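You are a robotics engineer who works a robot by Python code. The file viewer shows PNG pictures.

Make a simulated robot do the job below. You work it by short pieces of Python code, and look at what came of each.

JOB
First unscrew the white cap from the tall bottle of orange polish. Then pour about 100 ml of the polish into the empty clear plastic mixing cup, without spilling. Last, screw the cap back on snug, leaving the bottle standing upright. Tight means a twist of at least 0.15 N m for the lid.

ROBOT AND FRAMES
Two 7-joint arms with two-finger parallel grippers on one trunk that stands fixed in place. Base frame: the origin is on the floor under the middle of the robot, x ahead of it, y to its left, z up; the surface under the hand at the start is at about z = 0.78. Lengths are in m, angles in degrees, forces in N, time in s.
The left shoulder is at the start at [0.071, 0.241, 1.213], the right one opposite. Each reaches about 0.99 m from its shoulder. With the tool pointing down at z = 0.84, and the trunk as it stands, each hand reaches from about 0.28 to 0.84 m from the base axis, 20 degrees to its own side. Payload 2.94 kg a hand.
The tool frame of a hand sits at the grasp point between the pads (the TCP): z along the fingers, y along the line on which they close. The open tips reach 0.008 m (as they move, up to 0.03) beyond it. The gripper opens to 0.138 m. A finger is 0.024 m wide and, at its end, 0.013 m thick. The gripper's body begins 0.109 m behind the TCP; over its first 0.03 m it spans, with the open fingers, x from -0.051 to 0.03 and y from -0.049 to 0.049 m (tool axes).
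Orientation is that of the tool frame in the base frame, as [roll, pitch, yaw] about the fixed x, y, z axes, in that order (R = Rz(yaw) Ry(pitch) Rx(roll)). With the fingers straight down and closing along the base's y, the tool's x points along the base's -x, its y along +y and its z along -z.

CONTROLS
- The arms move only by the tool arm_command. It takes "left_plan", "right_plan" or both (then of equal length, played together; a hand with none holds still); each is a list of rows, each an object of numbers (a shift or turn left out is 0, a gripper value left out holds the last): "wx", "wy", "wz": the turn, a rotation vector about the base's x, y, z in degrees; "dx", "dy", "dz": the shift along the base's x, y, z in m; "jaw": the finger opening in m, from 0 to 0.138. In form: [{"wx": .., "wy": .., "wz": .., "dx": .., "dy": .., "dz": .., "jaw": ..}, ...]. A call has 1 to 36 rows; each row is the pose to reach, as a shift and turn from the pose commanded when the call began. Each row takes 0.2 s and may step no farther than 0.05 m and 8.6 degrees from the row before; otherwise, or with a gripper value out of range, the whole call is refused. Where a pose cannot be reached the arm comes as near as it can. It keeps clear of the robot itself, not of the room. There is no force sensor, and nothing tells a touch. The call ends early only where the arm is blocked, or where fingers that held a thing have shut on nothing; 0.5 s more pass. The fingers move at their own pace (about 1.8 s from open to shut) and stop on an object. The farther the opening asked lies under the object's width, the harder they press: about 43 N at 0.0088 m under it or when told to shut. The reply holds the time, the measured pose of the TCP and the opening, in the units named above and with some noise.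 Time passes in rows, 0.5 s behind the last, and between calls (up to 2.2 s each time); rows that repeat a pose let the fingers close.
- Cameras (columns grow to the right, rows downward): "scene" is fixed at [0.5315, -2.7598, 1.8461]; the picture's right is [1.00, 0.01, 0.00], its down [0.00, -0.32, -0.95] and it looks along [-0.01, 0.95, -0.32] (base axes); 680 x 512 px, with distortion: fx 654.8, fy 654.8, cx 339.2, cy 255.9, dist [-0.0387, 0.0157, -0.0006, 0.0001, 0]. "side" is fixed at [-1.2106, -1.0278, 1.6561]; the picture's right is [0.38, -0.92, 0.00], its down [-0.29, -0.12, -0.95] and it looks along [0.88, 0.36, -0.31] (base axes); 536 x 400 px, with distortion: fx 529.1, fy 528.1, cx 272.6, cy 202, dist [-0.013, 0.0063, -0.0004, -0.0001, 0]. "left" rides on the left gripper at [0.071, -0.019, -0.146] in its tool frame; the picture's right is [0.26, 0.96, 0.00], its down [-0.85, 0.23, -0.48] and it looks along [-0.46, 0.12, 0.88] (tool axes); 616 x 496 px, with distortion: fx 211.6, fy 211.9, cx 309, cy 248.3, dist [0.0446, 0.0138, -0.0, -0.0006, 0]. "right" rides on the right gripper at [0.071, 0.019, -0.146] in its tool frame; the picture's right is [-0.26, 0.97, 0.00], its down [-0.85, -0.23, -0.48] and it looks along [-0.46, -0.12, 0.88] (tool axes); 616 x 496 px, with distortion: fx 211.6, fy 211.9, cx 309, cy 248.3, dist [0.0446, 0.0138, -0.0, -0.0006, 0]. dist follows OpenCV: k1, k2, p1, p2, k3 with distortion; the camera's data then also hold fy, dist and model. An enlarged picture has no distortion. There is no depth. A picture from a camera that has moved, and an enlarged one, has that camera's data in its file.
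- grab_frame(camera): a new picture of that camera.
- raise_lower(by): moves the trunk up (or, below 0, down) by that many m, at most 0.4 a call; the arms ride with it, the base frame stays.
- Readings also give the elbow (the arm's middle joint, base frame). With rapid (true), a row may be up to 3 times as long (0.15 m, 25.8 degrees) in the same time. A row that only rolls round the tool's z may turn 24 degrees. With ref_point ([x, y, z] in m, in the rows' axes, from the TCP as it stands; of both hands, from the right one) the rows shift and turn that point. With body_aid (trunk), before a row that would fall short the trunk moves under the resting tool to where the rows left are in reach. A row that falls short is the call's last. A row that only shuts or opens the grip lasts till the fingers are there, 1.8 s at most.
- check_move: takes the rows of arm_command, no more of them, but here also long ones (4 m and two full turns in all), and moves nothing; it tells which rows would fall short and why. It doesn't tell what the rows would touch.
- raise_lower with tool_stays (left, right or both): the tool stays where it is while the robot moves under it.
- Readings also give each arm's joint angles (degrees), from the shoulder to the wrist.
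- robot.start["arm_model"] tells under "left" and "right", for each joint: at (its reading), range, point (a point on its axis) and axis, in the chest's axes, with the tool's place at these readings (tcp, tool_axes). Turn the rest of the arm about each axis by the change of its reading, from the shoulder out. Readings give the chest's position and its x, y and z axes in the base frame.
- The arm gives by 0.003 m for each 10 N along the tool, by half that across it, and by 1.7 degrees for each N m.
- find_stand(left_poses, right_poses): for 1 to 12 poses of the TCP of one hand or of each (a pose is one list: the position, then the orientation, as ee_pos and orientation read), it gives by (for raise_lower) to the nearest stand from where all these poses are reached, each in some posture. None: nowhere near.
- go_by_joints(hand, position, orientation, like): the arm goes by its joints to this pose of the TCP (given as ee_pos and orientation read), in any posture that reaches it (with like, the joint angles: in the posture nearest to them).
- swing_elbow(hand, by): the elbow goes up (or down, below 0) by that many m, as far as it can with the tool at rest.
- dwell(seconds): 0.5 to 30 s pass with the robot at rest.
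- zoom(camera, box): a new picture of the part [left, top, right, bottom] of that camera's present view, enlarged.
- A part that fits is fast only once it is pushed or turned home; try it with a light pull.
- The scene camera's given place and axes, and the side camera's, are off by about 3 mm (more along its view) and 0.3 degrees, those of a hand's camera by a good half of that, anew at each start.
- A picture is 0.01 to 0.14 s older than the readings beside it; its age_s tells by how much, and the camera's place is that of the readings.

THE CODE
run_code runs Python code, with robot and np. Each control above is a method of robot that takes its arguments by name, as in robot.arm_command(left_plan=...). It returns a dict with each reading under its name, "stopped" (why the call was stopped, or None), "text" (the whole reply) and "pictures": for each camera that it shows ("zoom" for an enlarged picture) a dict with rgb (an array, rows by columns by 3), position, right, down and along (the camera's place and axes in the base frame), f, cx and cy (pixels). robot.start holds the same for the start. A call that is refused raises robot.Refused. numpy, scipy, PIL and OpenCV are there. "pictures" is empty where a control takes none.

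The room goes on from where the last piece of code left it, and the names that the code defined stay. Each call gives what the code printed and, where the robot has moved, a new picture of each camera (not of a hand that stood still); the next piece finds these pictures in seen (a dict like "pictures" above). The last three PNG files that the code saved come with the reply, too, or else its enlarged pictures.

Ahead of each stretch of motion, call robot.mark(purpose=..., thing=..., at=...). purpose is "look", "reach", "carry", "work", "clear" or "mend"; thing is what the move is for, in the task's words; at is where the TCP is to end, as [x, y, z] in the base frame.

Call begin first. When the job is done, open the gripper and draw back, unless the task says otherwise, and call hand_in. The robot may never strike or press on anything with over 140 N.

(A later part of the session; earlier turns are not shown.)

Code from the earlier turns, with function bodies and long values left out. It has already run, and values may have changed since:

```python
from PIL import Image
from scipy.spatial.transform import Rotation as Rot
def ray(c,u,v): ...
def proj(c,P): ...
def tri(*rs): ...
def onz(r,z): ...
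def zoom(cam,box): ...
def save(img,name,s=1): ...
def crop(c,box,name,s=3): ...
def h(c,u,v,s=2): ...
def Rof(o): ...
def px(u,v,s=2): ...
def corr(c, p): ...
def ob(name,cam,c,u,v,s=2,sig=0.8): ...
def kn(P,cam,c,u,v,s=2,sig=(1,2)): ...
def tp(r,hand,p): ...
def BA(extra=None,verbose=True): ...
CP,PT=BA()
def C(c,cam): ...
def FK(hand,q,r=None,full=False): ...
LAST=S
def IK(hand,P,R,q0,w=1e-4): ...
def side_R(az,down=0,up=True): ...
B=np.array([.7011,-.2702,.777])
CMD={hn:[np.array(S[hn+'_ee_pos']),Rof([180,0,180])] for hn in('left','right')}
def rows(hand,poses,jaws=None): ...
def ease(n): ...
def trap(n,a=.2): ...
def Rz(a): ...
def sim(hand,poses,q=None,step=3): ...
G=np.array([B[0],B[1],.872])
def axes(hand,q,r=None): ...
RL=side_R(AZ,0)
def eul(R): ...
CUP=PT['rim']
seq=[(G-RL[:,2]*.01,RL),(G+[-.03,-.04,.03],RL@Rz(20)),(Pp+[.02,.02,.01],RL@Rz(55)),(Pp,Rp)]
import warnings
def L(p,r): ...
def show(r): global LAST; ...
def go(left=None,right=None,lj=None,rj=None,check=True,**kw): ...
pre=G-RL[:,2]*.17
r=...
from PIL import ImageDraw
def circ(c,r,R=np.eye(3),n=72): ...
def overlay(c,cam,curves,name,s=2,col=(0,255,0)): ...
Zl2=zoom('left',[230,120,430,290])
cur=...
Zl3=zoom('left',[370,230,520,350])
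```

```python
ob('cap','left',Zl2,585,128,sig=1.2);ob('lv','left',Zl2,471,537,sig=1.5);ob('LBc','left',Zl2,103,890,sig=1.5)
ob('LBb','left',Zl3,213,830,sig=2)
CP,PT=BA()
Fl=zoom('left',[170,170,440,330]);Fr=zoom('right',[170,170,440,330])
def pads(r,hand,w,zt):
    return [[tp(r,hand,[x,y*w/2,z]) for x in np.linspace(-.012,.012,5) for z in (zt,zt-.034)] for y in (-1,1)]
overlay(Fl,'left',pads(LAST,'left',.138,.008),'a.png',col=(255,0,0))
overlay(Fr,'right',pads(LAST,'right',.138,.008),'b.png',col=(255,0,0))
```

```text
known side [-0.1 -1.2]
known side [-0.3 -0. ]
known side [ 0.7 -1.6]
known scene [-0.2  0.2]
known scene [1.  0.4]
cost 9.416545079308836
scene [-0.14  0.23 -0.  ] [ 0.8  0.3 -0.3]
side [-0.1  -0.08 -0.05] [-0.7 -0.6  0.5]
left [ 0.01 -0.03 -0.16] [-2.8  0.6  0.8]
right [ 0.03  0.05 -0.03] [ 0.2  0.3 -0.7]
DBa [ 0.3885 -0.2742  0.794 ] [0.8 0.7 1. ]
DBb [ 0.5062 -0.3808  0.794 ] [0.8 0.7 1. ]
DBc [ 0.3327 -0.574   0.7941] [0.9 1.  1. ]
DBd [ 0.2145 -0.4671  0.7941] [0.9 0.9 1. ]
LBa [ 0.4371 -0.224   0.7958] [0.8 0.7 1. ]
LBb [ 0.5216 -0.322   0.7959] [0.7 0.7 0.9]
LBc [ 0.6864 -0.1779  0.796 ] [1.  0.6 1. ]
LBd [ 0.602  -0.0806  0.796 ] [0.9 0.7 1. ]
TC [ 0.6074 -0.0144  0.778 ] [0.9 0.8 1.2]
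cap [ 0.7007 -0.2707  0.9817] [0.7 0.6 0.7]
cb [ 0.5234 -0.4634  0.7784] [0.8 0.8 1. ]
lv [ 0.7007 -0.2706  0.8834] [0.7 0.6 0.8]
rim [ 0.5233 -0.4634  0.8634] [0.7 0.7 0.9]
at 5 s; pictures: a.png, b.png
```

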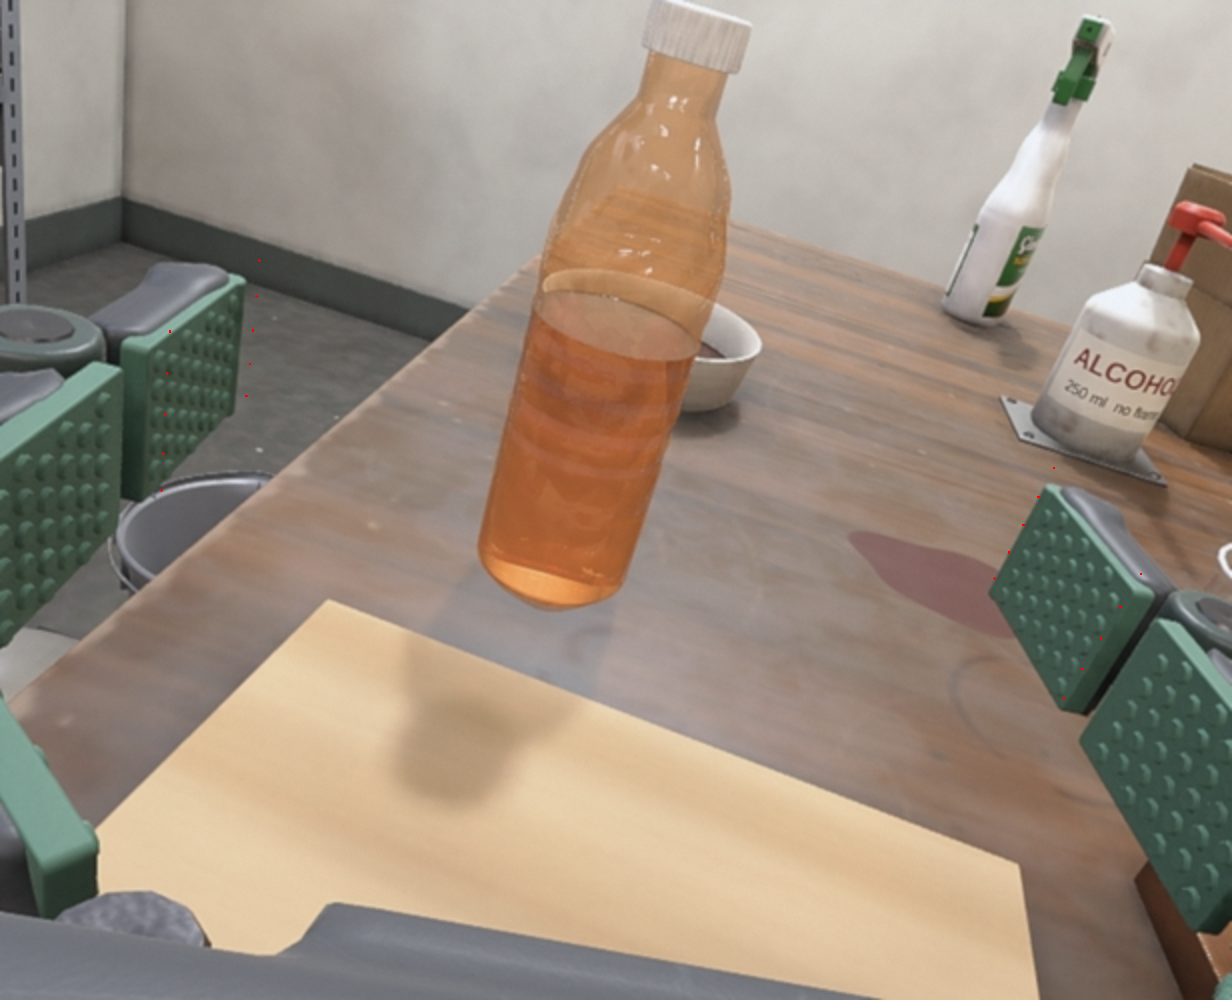

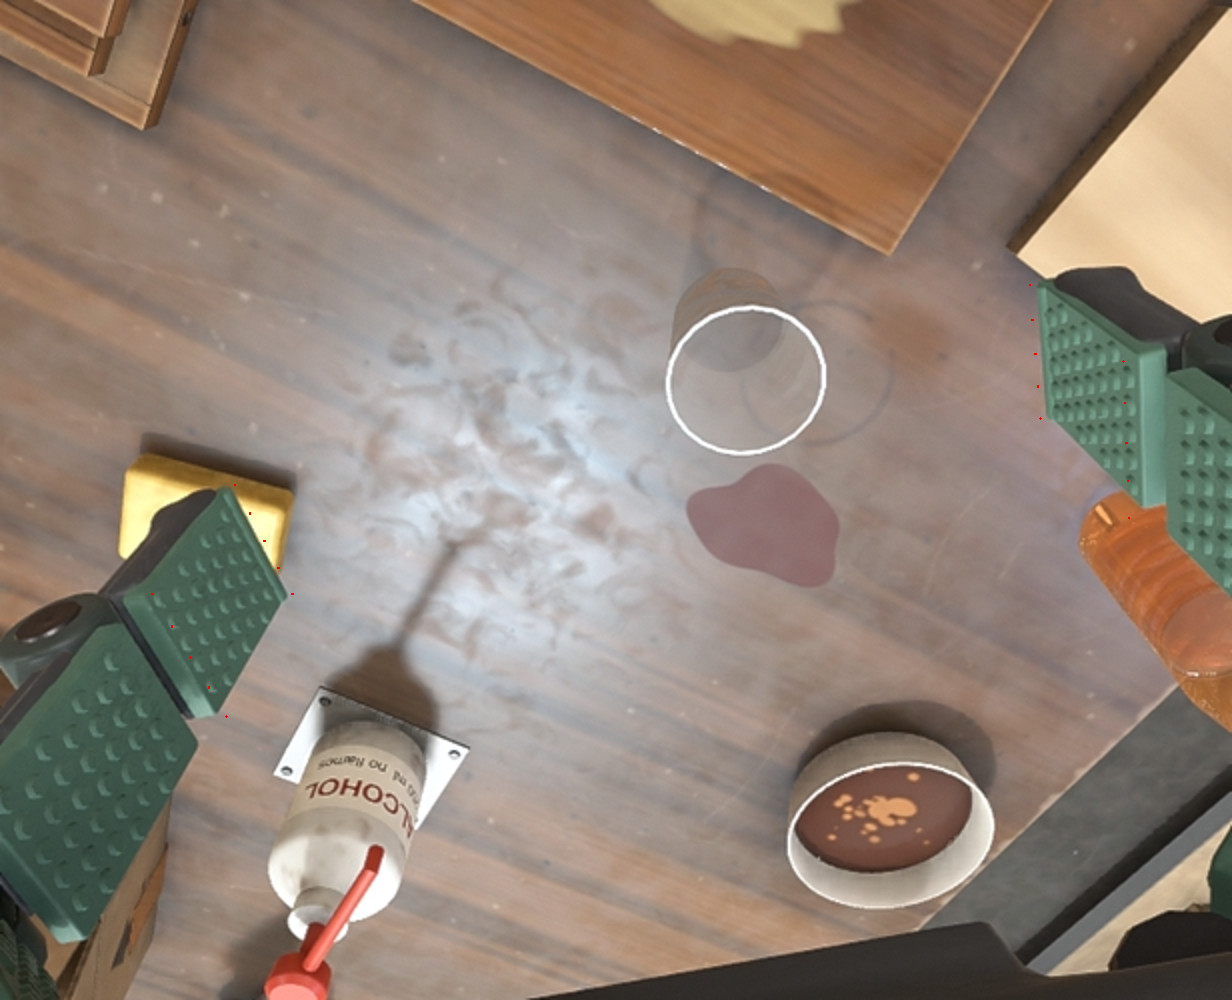

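```python
for hand,c,pts in (('left',Fl,[(246,279),(235,413),(1047,485),(989,594)]),('right',Fr,[(230,488),(287,598),(1037,284),(1048,418)])):
    for (x,y),uv in zip([(.012,-.0700),(-.012,-.0700),(.012,.0700),(-.012,.0700)],pts):
        kn(tp(LAST,hand,[x,y,.0075]),hand,c,*uv,sig=(1.2,1.2))
CP,PT=BA()
```

```text
rim left [0.1 1.3]
known side [-0.  -0.1]
known side [-0.1  1. ]
known side [ 1.2 -0.6]
known scene [0.4 1.7]
known scene [1.5 2. ]
known left [ 0.6 -1.1]
known left [ 0.2 -1.6]
known left [0.6 0.1]
known left [ 0.2 -0.2]
known right [0.  0.1]
known right [ 0.3 -0.4]
known right [-0.1  0.2]
known right [-0.5  0. ]
cost 20.544627948314822
scene [-0.09  0.2   0.01] [1.2 0.5 2.5]
side [-0.06 -0.09 -0.02] [-1.  -0.6  2.6]
left [-0.26 -0.21 -0.28] [-0.8 -2.5 -0.9]
right [0.09 0.15 0.02] [-0.3  0.5 -1.1]
DBa [ 0.388  -0.2739  0.796 ] [0.5 0.6 0.7]
DBb [ 0.5055 -0.3804  0.796 ] [0.6 0.6 0.7]
DBc [ 0.3323 -0.5731  0.796 ] [0.6 0.7 0.7]
DBd [ 0.2144 -0.4665  0.7961] [0.6 0.7 0.7]
LBa [ 0.4365 -0.2239  0.7981] [0.5 0.6 0.7]
LBb [ 0.5207 -0.3219  0.7983] [0.5 0.6 0.6]
LBc [ 0.6853 -0.1778  0.7984] [0.9 0.5 0.7]
LBd [ 0.6009 -0.0809  0.7983] [0.7 0.7 0.7]
TC [ 0.6063 -0.0149  0.7805] [0.7 0.8 0.9]
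cap [ 0.6999 -0.2705  0.9837] [0.6 0.5 0.5]
cb [ 0.5225 -0.4629  0.7805] [0.5 0.6 0.7]
lv [ 0.6998 -0.2704  0.8855] [0.6 0.5 0.6]
rim [ 0.5224 -0.4629  0.8653] [0.5 0.6 0.7]
at 5 s; pictures: none, as the robot has not moved
```

```python
B=np.array([.6999,-.2705,.780]);CUP=PT['rim'].copy()
GL=np.array([B[0],B[1],.870])-RL[:,2]*.010
n=18
P0=CMD['left'][0];Pr0,Rr0=CMD['right'];tgt=np.array([B[0],B[1],1.045])
pl=[];pr=[];lj=[];rj=[]
for s in trap(n,.22):
    P=P0+(GL-P0)*s;P[2]=GL[2]+(P0[2]-GL[2])*(1-s)**2
    pl.append((P,RL));lj.append(.138+(.085-.138)*s**2)
    Q=Pr0+(tgt-Pr0)*s;Q[2]=Pr0[2]+(tgt[2]-Pr0[2])*s**2
    pr.append((Q,Rz(-113*s)@Rr0));rj.append(.138+(.052-.138)*s)
for j in (.074,.064,.057,.051):
    pl.append(pl[-1]);pr.append(pr[-1]);lj.append(j);rj.append(.052)
robot.mark(purpose='reach',thing='tall bottle of orange polish and its white cap',at=[float(x) for x in GL])
r=go(pl,pr,lj,rj)
```

```text
stopped None t 10.8 chest [0.0292, -0.0007, 1.1907]
left [ 0.6927 -0.2654  0.8703] [-119.6, -89.9, -95.3] jaw 0.0551 q [53.3, 4.8, -61.0, 75.0, 137.1, 35.2, 86.7] elb [0.3441, 0.2023, 0.9457]
   err mm [ 1.  -0.6  0.3] deg [ 0.1  -0.01  0.1 ]
right [ 0.6985 -0.2702  1.0453] [180.0, -0.1, 67.0] jaw 0.0528 q [85.4, 54.3, -59.7, 81.0, 91.4, -101.4, 157.9] elb [0.3934, -0.4403, 1.2305]
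   err mm [-1.4  0.3  0.3] deg [ 0.09 -0.04  0.  ]
at 11 s; pictures: scene, right, left, side
```

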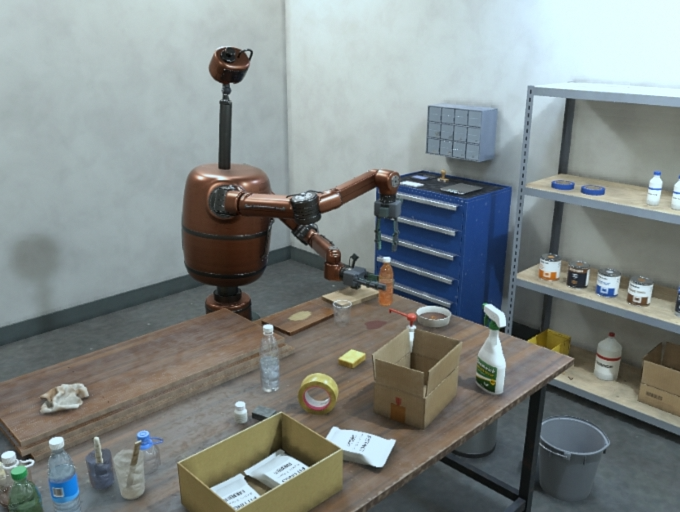

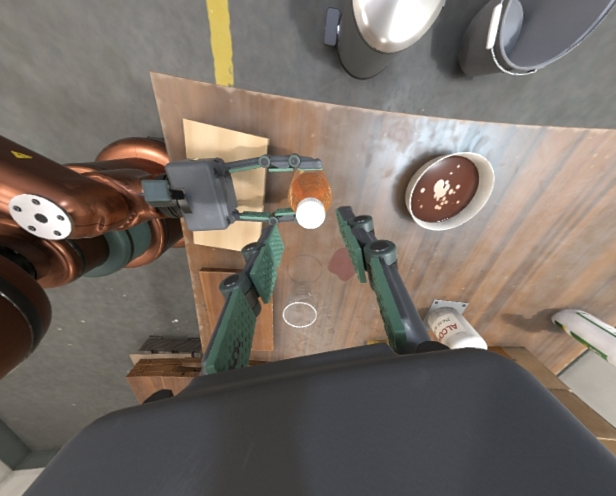

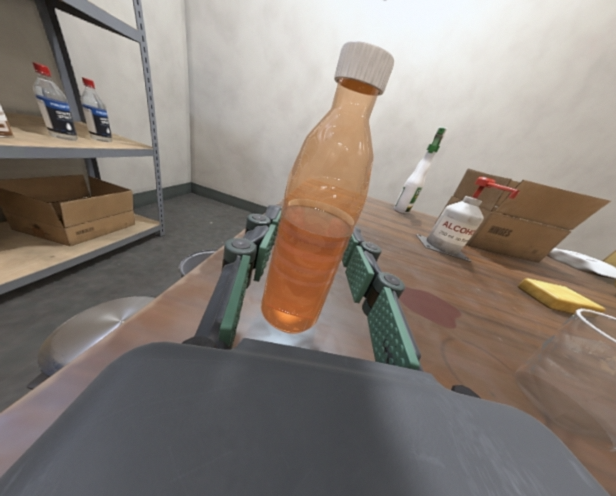

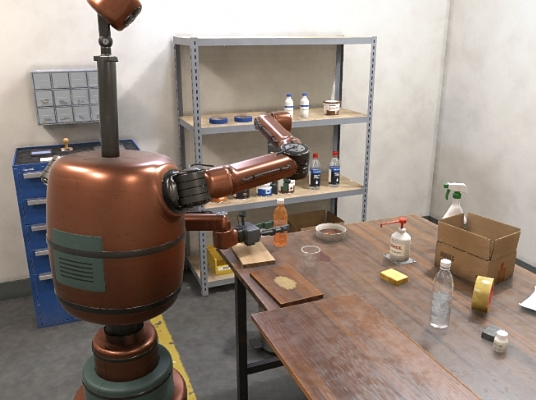

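```python
capc=lambda x,y,z:[circ([x,y,z],.015,n=24),circ([x,y,z-.0155],.015,n=24)]
A1=zoom('right',[255,170,365,260]);A2=zoom('left',[290,0,450,130]);A3=zoom('scene',[365,232,410,272]);A4=zoom('side',[260,178,302,214])
cur=capc(B[0],B[1],.9837)+pads(LAST,'right',.054,.029)
overlay(A1,'right',cur,'a.png',col=(255,0,0));overlay(A2,'left',cur,'b.png',col=(255,0,0))
overlay(A3,'scene',cur,'t1.png',col=(255,0,0));overlay(A4,'side',cur,'t2.png',col=(255,0,0))
def pair(n1,n2,out,c1=None,c2=None):
    a=Image.open(n1);b=Image.open(n2)
    if c1:a=a.crop(c1)
    if c2:b=b.crop(c2)
    im=Image.new('RGB',(a.width+b.width,max(a.height,b.height)));im.paste(a,(0,0));im.paste(b,(a.width,0));im.save(out)
import os
pair('t1.png','t2.png','c.png',(300,0,1100,1026),(200,0,900,792));os.remove('t1.png');os.remove('t2.png')
```

```text
at 11 s; pictures: a.png, b.png, c.png
```

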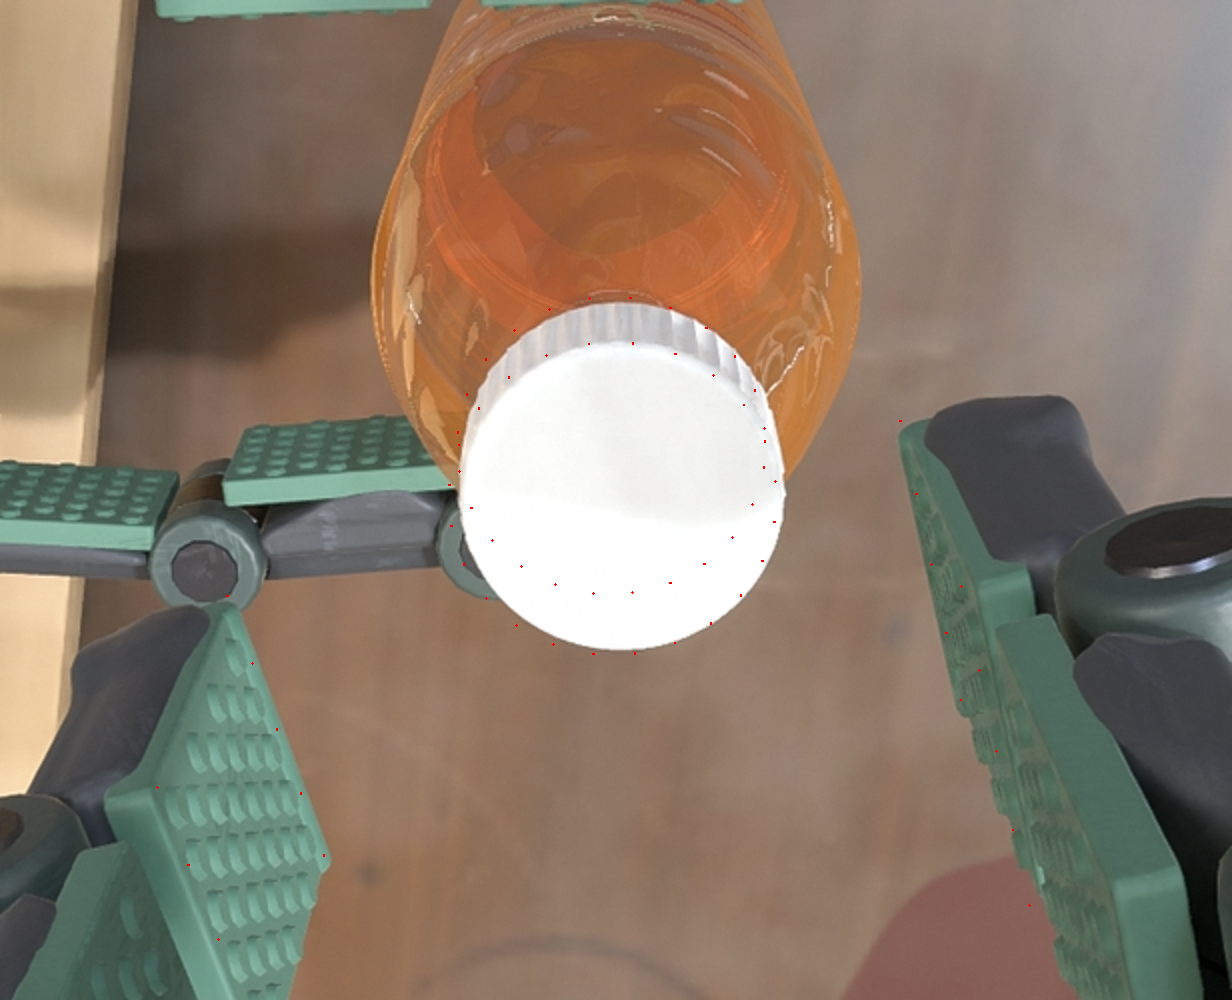

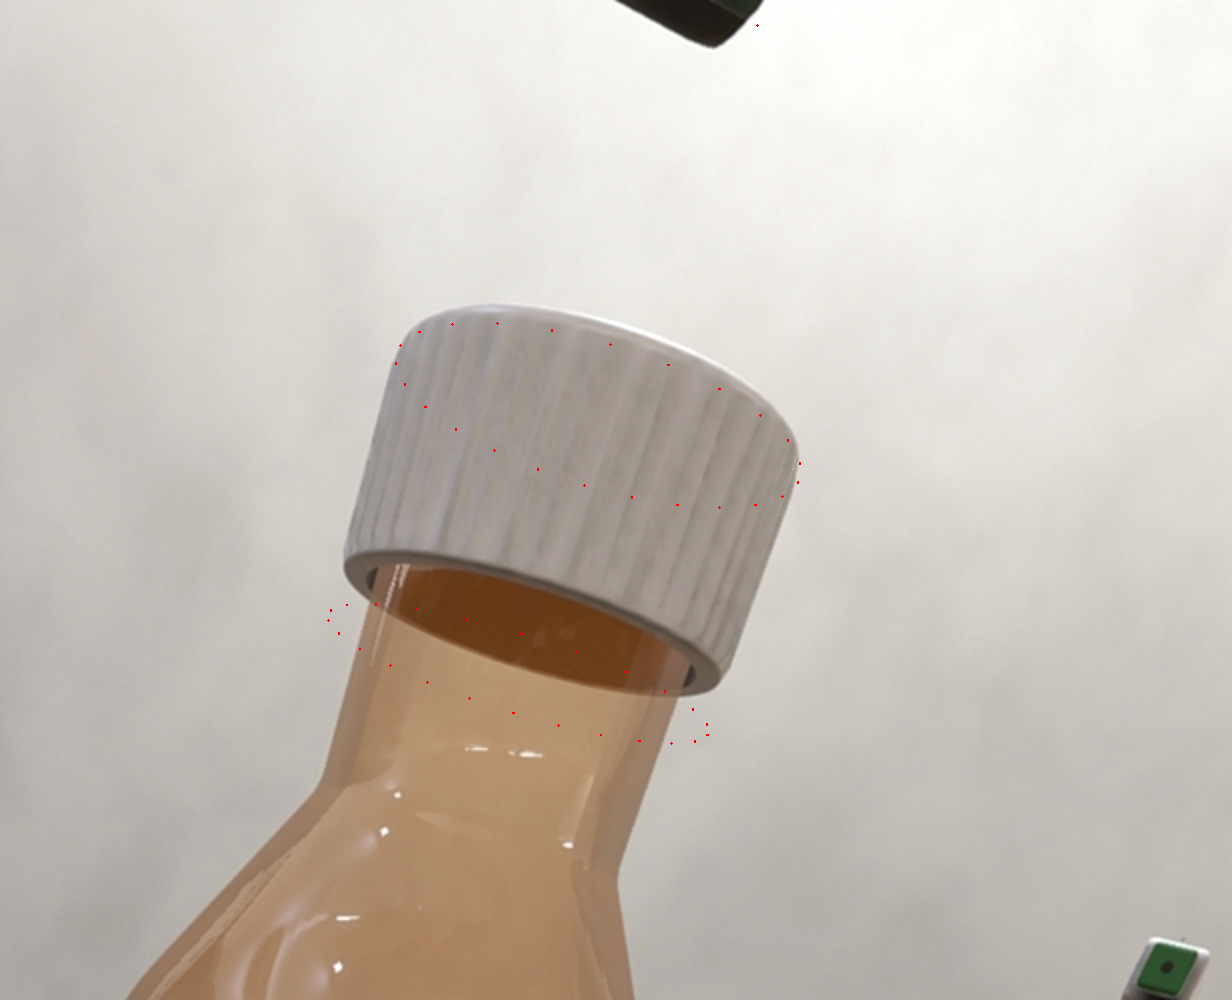

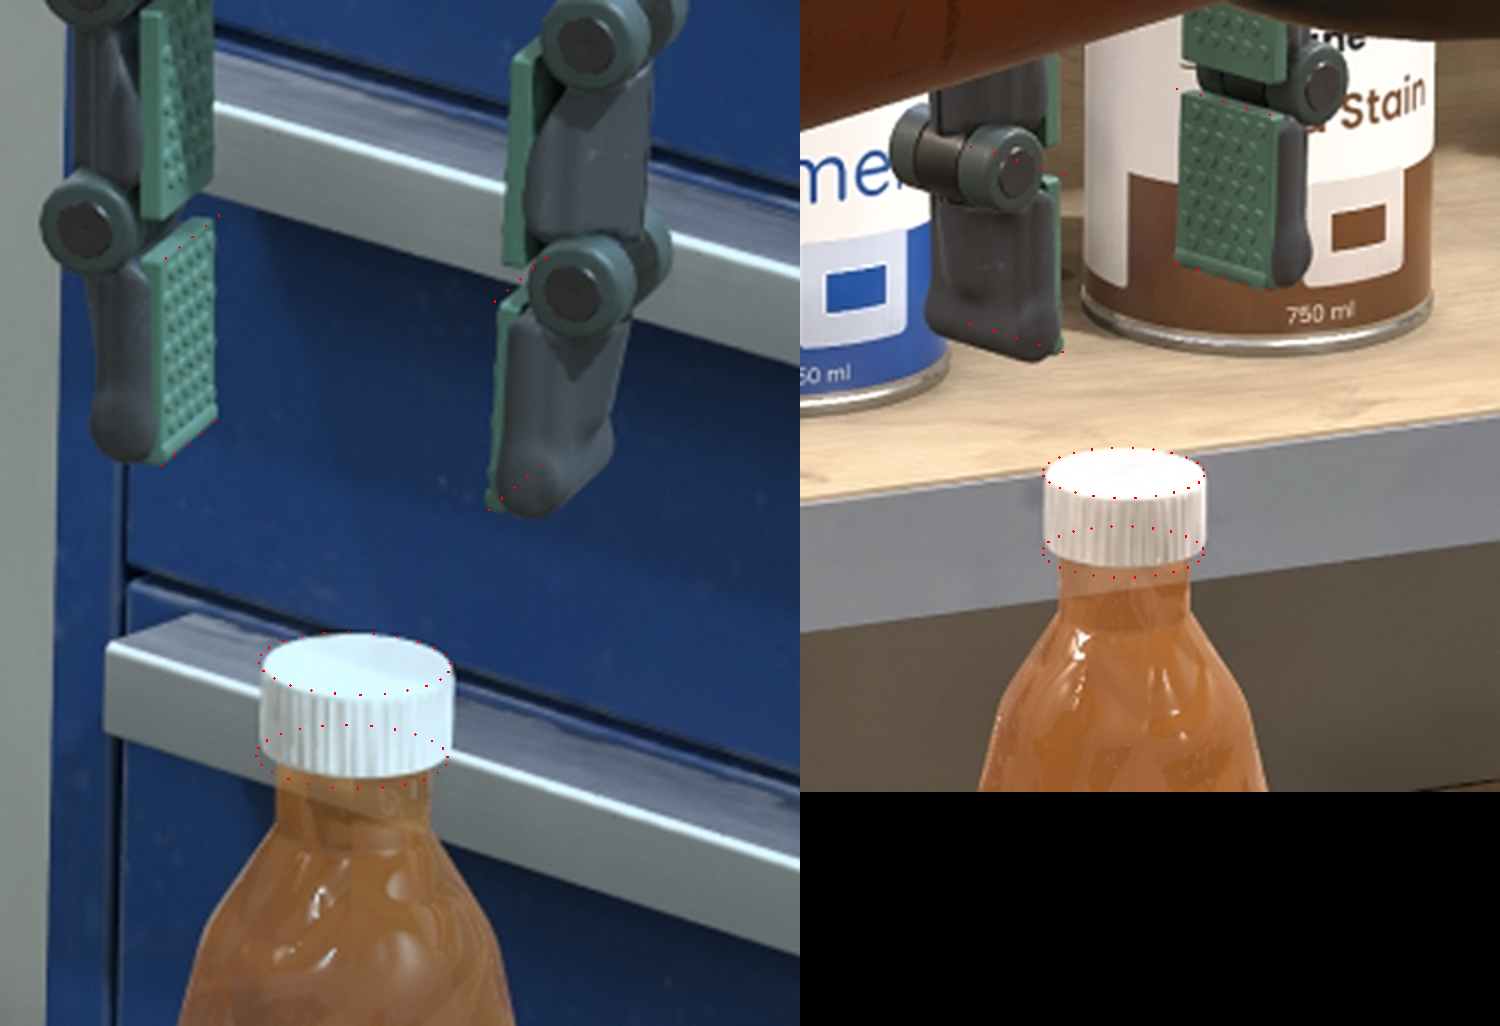

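```python
cap=onz(h(C(A1,'right'),622.5,495),.9837);print(cap)
A2_0=A2;A3_0=A3;A4_0=A4;L_hold0=robot.grab_frame(camera='left')['pictures']['left']
Pr0,Rr0=CMD['right'];tgt=np.array([cap[0]+.0009,cap[1]-.0002,.9937])
pr=[];rj=[]
for s in ease(7):
    pr.append((Pr0+(tgt-Pr0)*s,Rz(-6*s)@Rr0));rj.append(.052+(.044-.052)*s)
for j in (.036,.029,.020):
    pr.append(pr[-1]);rj.append(j)
robot.mark(purpose='reach',thing='white cap',at=[float(x) for x in tgt])
r=go(right=pr,rj=rj)
def capviews(zt=.9837):
    A1=zoom('right',[255,180,365,280]);A2=zoom('left',[290,0,450,130]);A3=zoom('scene',[365,232,410,272]);A4=zoom('side',[260,178,302,214])
    save(A1['rgb'],'a.png',1.5);save(A2['rgb'],'b.png',2)
    save(A3['rgb'],'t1.png',2);save(A4['rgb'],'t2.png',2)
    pair('t1.png','t2.png','c.png',(300,200,1000,1000),(200,0,900,792));os.remove('t1.png');os.remove('t2.png')
    return A1,A2,A3,A4
V1=capviews()
```

```text
[ 0.70112465 -0.27041033  0.9837    ]
stopped None t 14.8 chest [0.0294, -0.0007, 1.1905]
left [ 0.6925 -0.2654  0.8706] [-116.6, -89.8, -98.3] jaw 0.0551 q [53.3, 4.9, -61.0, 75.2, 137.3, 35.3, 86.5] elb [0.3441, 0.2023, 0.9457]
   err mm [ 0.8 -0.6  0.6] deg [ 0.2  -0.03  0.1 ]
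right [ 0.7018 -0.2703  0.9929] [-179.6, -0.2, 61.0] jaw 0.0294 q [81.9, 53.6, -61.8, 81.5, 89.6, -96.8, 163.6] elb [0.3894, -0.4432, 1.2106]
   err mm [-0.2  0.3 -0.8] deg [0.37 0.25 0.  ]
at 15 s; pictures: scene, right, left, side, a.png, b.png, c.png
```

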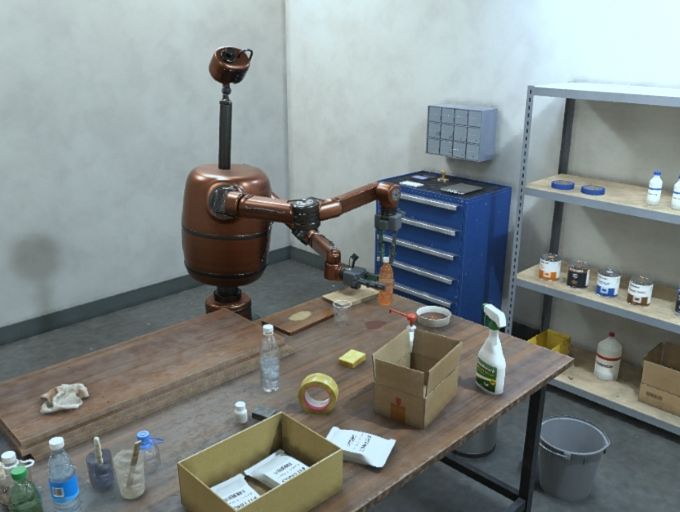

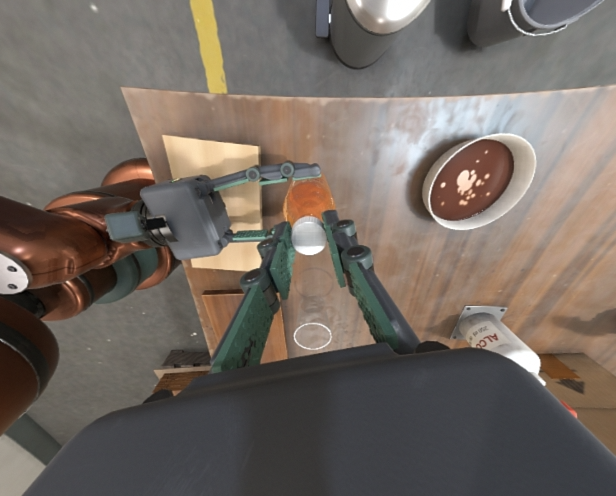

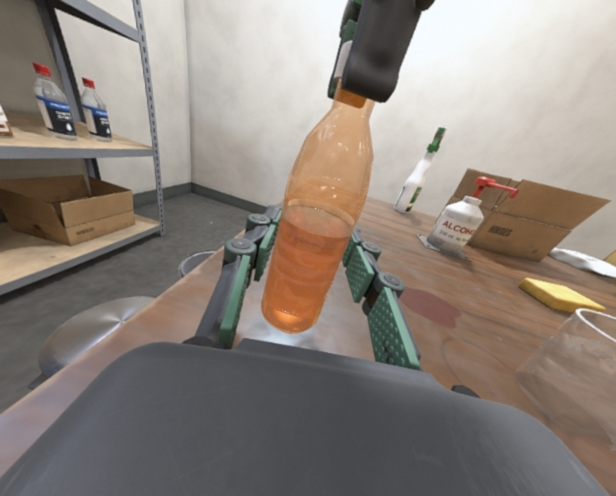

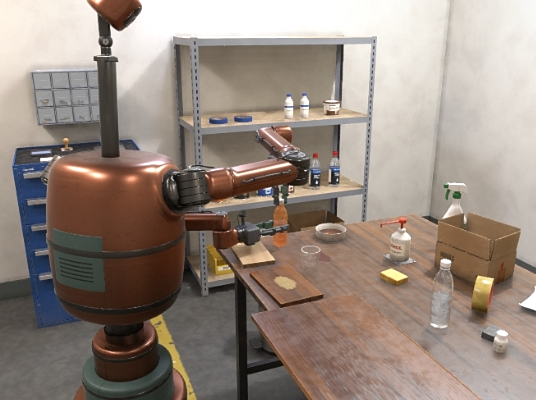

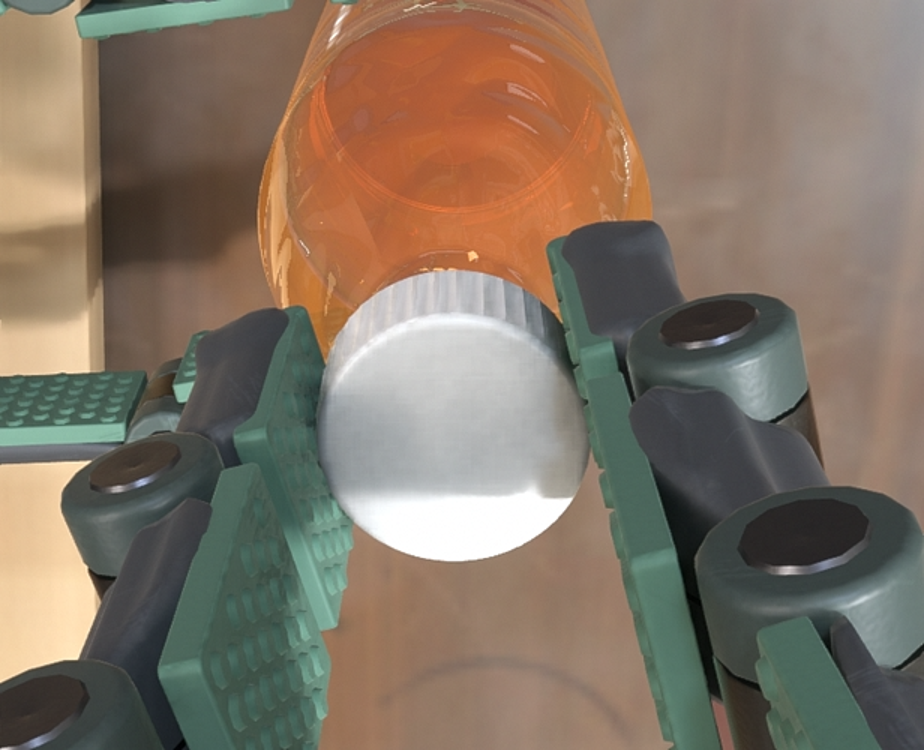

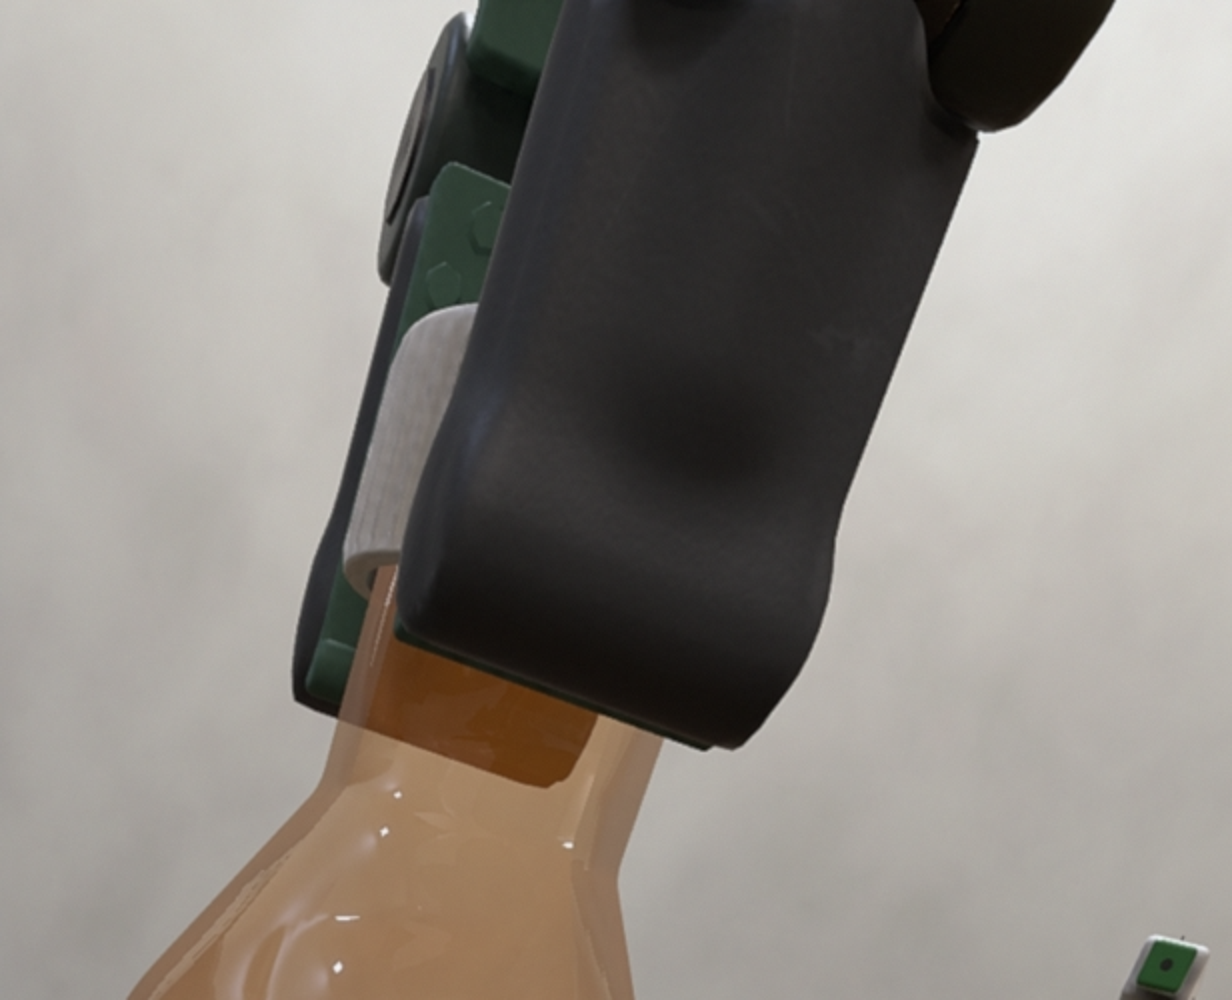

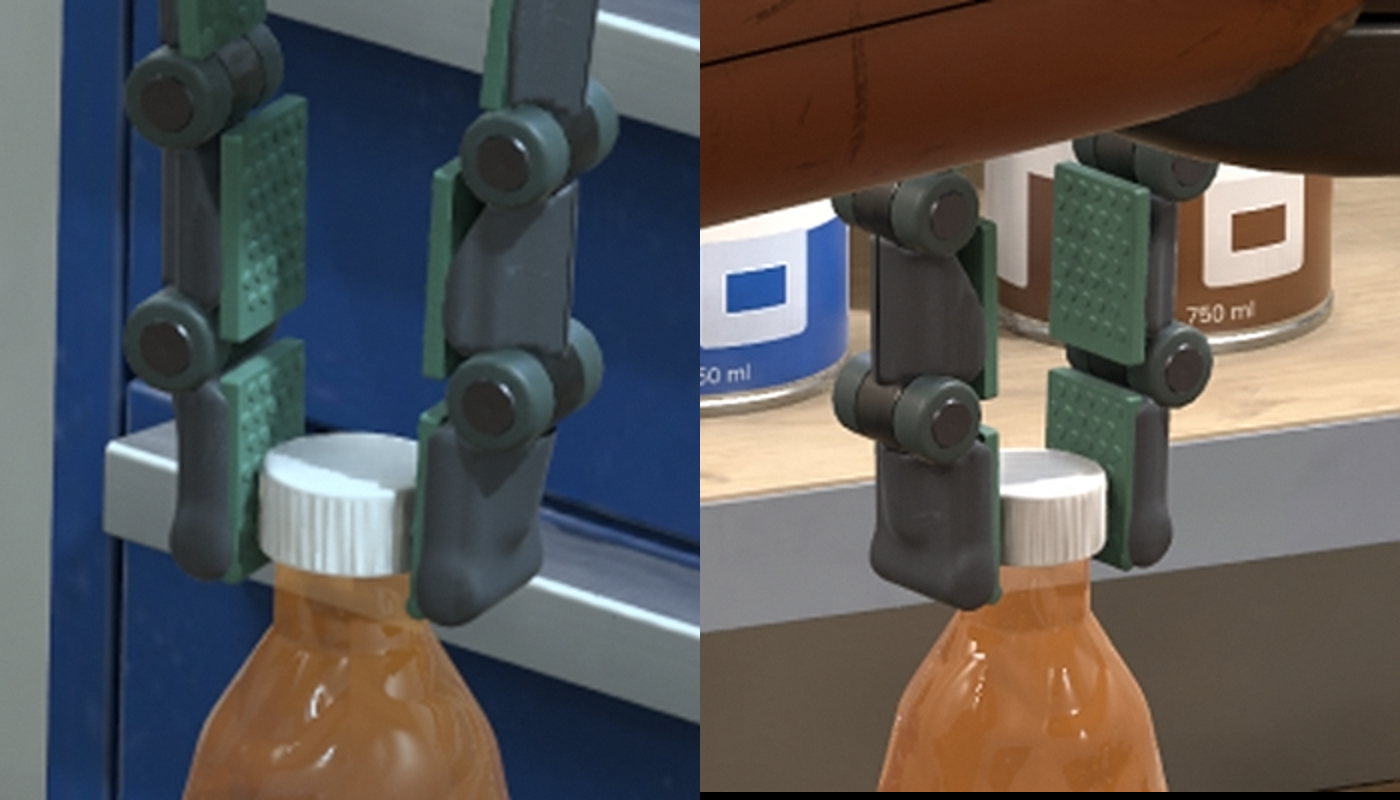

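```python
CAP0=[CMD['right'][0].copy(),CMD['right'][1].copy()];R_cap0=LAST
n=24
pr=[(CAP0[0]+[0,0,.0032*s],Rz(325*s)@CAP0[1]) for s in trap(n,.2)]
pl=[tuple(CMD['left'])]*n
robot.mark(purpose='work',thing='white cap',at=[float(x) for x in pr[-1][0]])
try:
    r=go(pl,pr,[.047]*n,[.020]*n)
    V2=capviews()
except robot.Refused as e: print('refused',e)
```

```text
stopped None t 20.1 chest [0.0286, -0.0007, 1.1889]
left [ 0.6929 -0.2654  0.8714] [-48.8, -89.7, -166.4] jaw 0.0551 q [53.1, 4.8, -61.0, 75.4, 136.9, 35.3, 86.6] elb [0.3459, 0.2036, 0.9448]
   err mm [ 1.2 -0.6  1.4] deg [ 0.07 -0.29 -0.2 ]
right [ 0.7012 -0.2701  0.9977] [179.9, -0.2, 26.1] jaw 0.0294 q [82.4, 54.2, -62.2, 82.5, 89.8, -96.7, -160.9] elb [0.3872, -0.4439, 1.2145]
   err mm [-0.8  0.5  0.8] deg [-0.   -0.22  0.1 ]
at 20 s; pictures: scene, right, left, side, a.png, b.png, c.png
```

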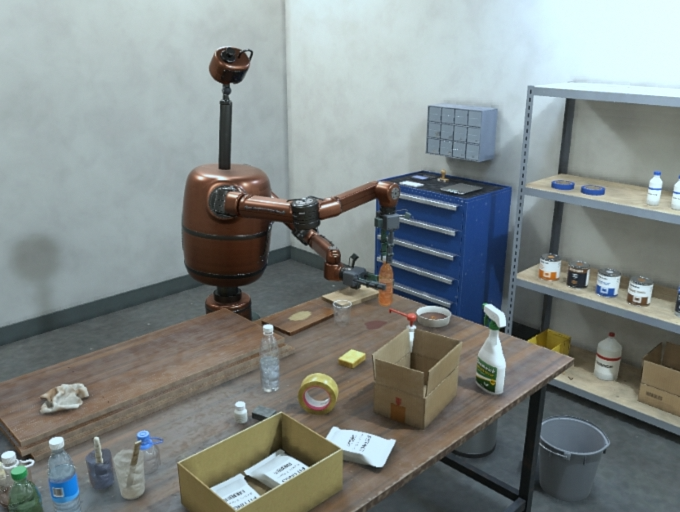

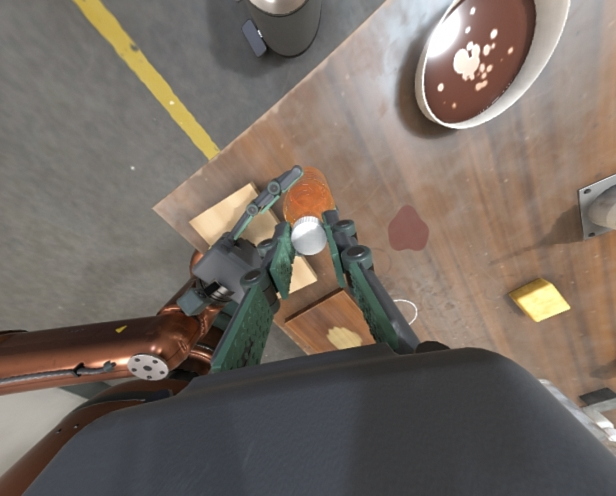

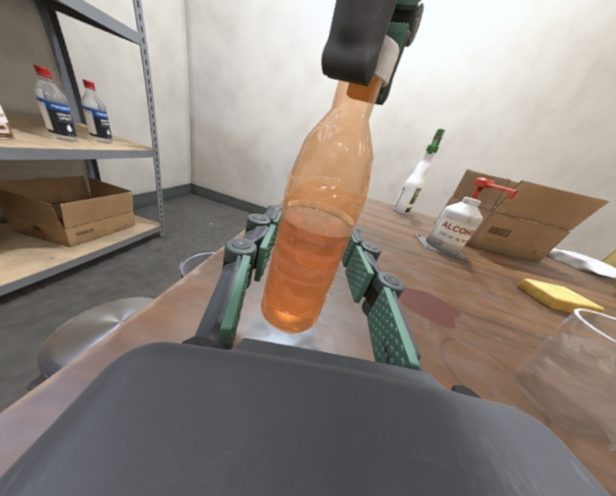

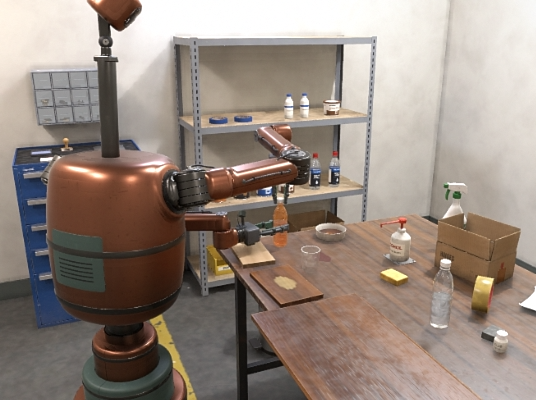

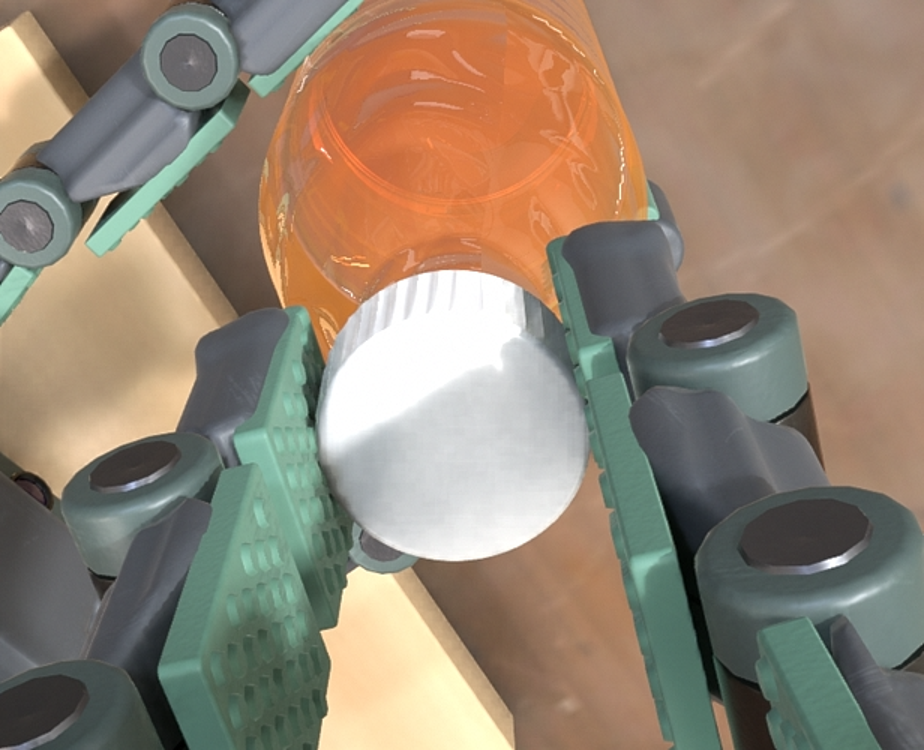

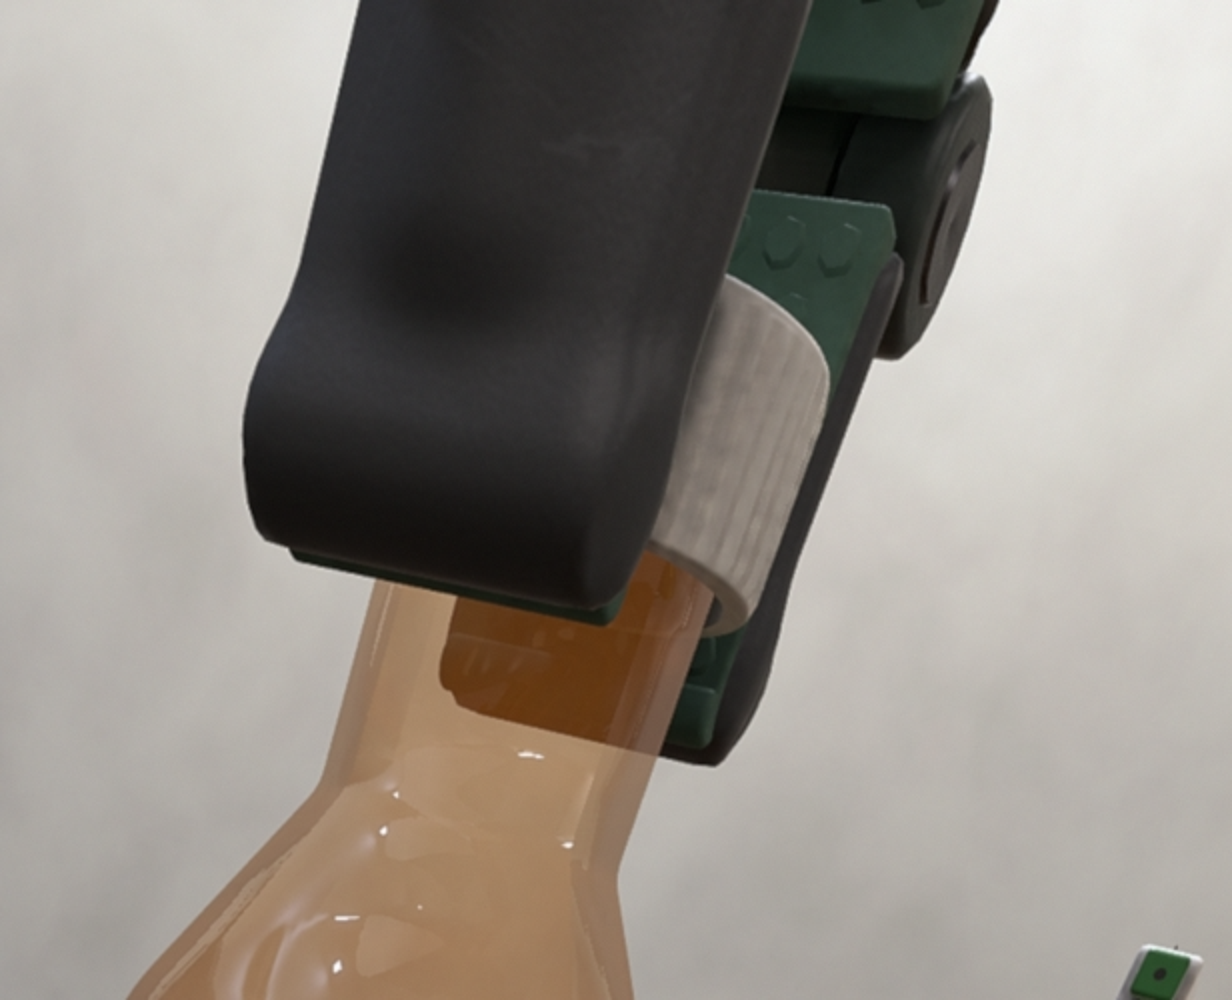

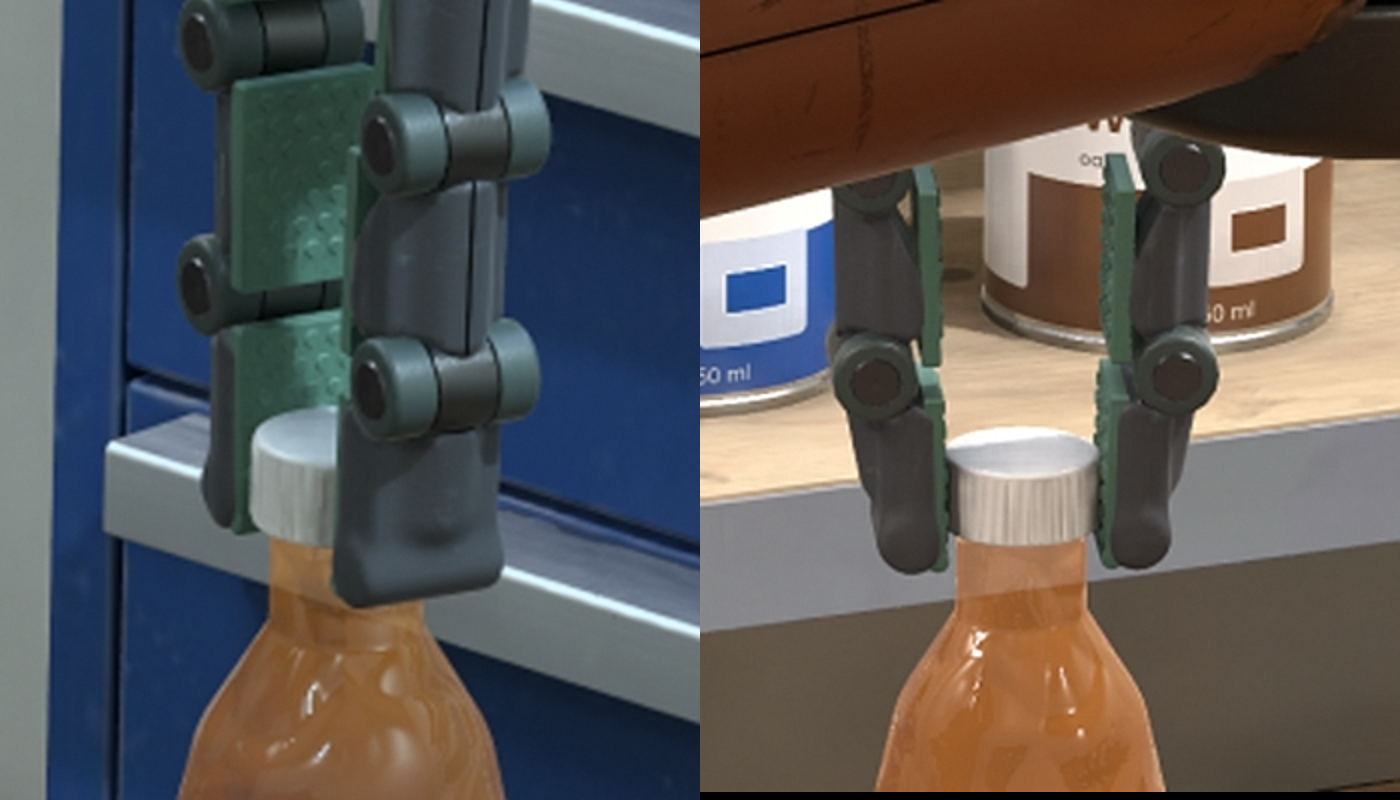

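```python
CAP1=[CMD['right'][0].copy(),CMD['right'][1].copy()];R_cap1=LAST
pr=[(CAP1[0]+[0,0,.005*s],CAP1[1]) for s in ease(3)]
robot.mark(purpose='work',thing='white cap',at=[float(x) for x in pr[-1][0]])
r=go(right=pr)
V3=capviews()
```

```text
stopped None t 21.1 chest [0.0288, -0.0007, 1.1889]
left [ 0.6934 -0.2653  0.871 ] [-178.7, -90.0, -36.1] jaw 0.0551 q [53.2, 4.8, -60.9, 75.4, 137.2, 35.4, 86.5] elb [0.3459, 0.2036, 0.9448]
   err mm [ 1.7 -0.5  1. ] deg [0.  0.  0.2]
right [ 0.7007 -0.2709  1.0004] [179.9, -0.1, 26.1] jaw 0.0294 q [82.8, 54.1, -62.0, 82.2, 90.0, -97.2, -161.0] elb [0.3888, -0.4412, 1.2151]
   err mm [-1.3 -0.3 -1.5] deg [-0.05 -0.13  0.1 ]
at 21 s; pictures: scene, right, left, side, a.png, b.png, c.png
```

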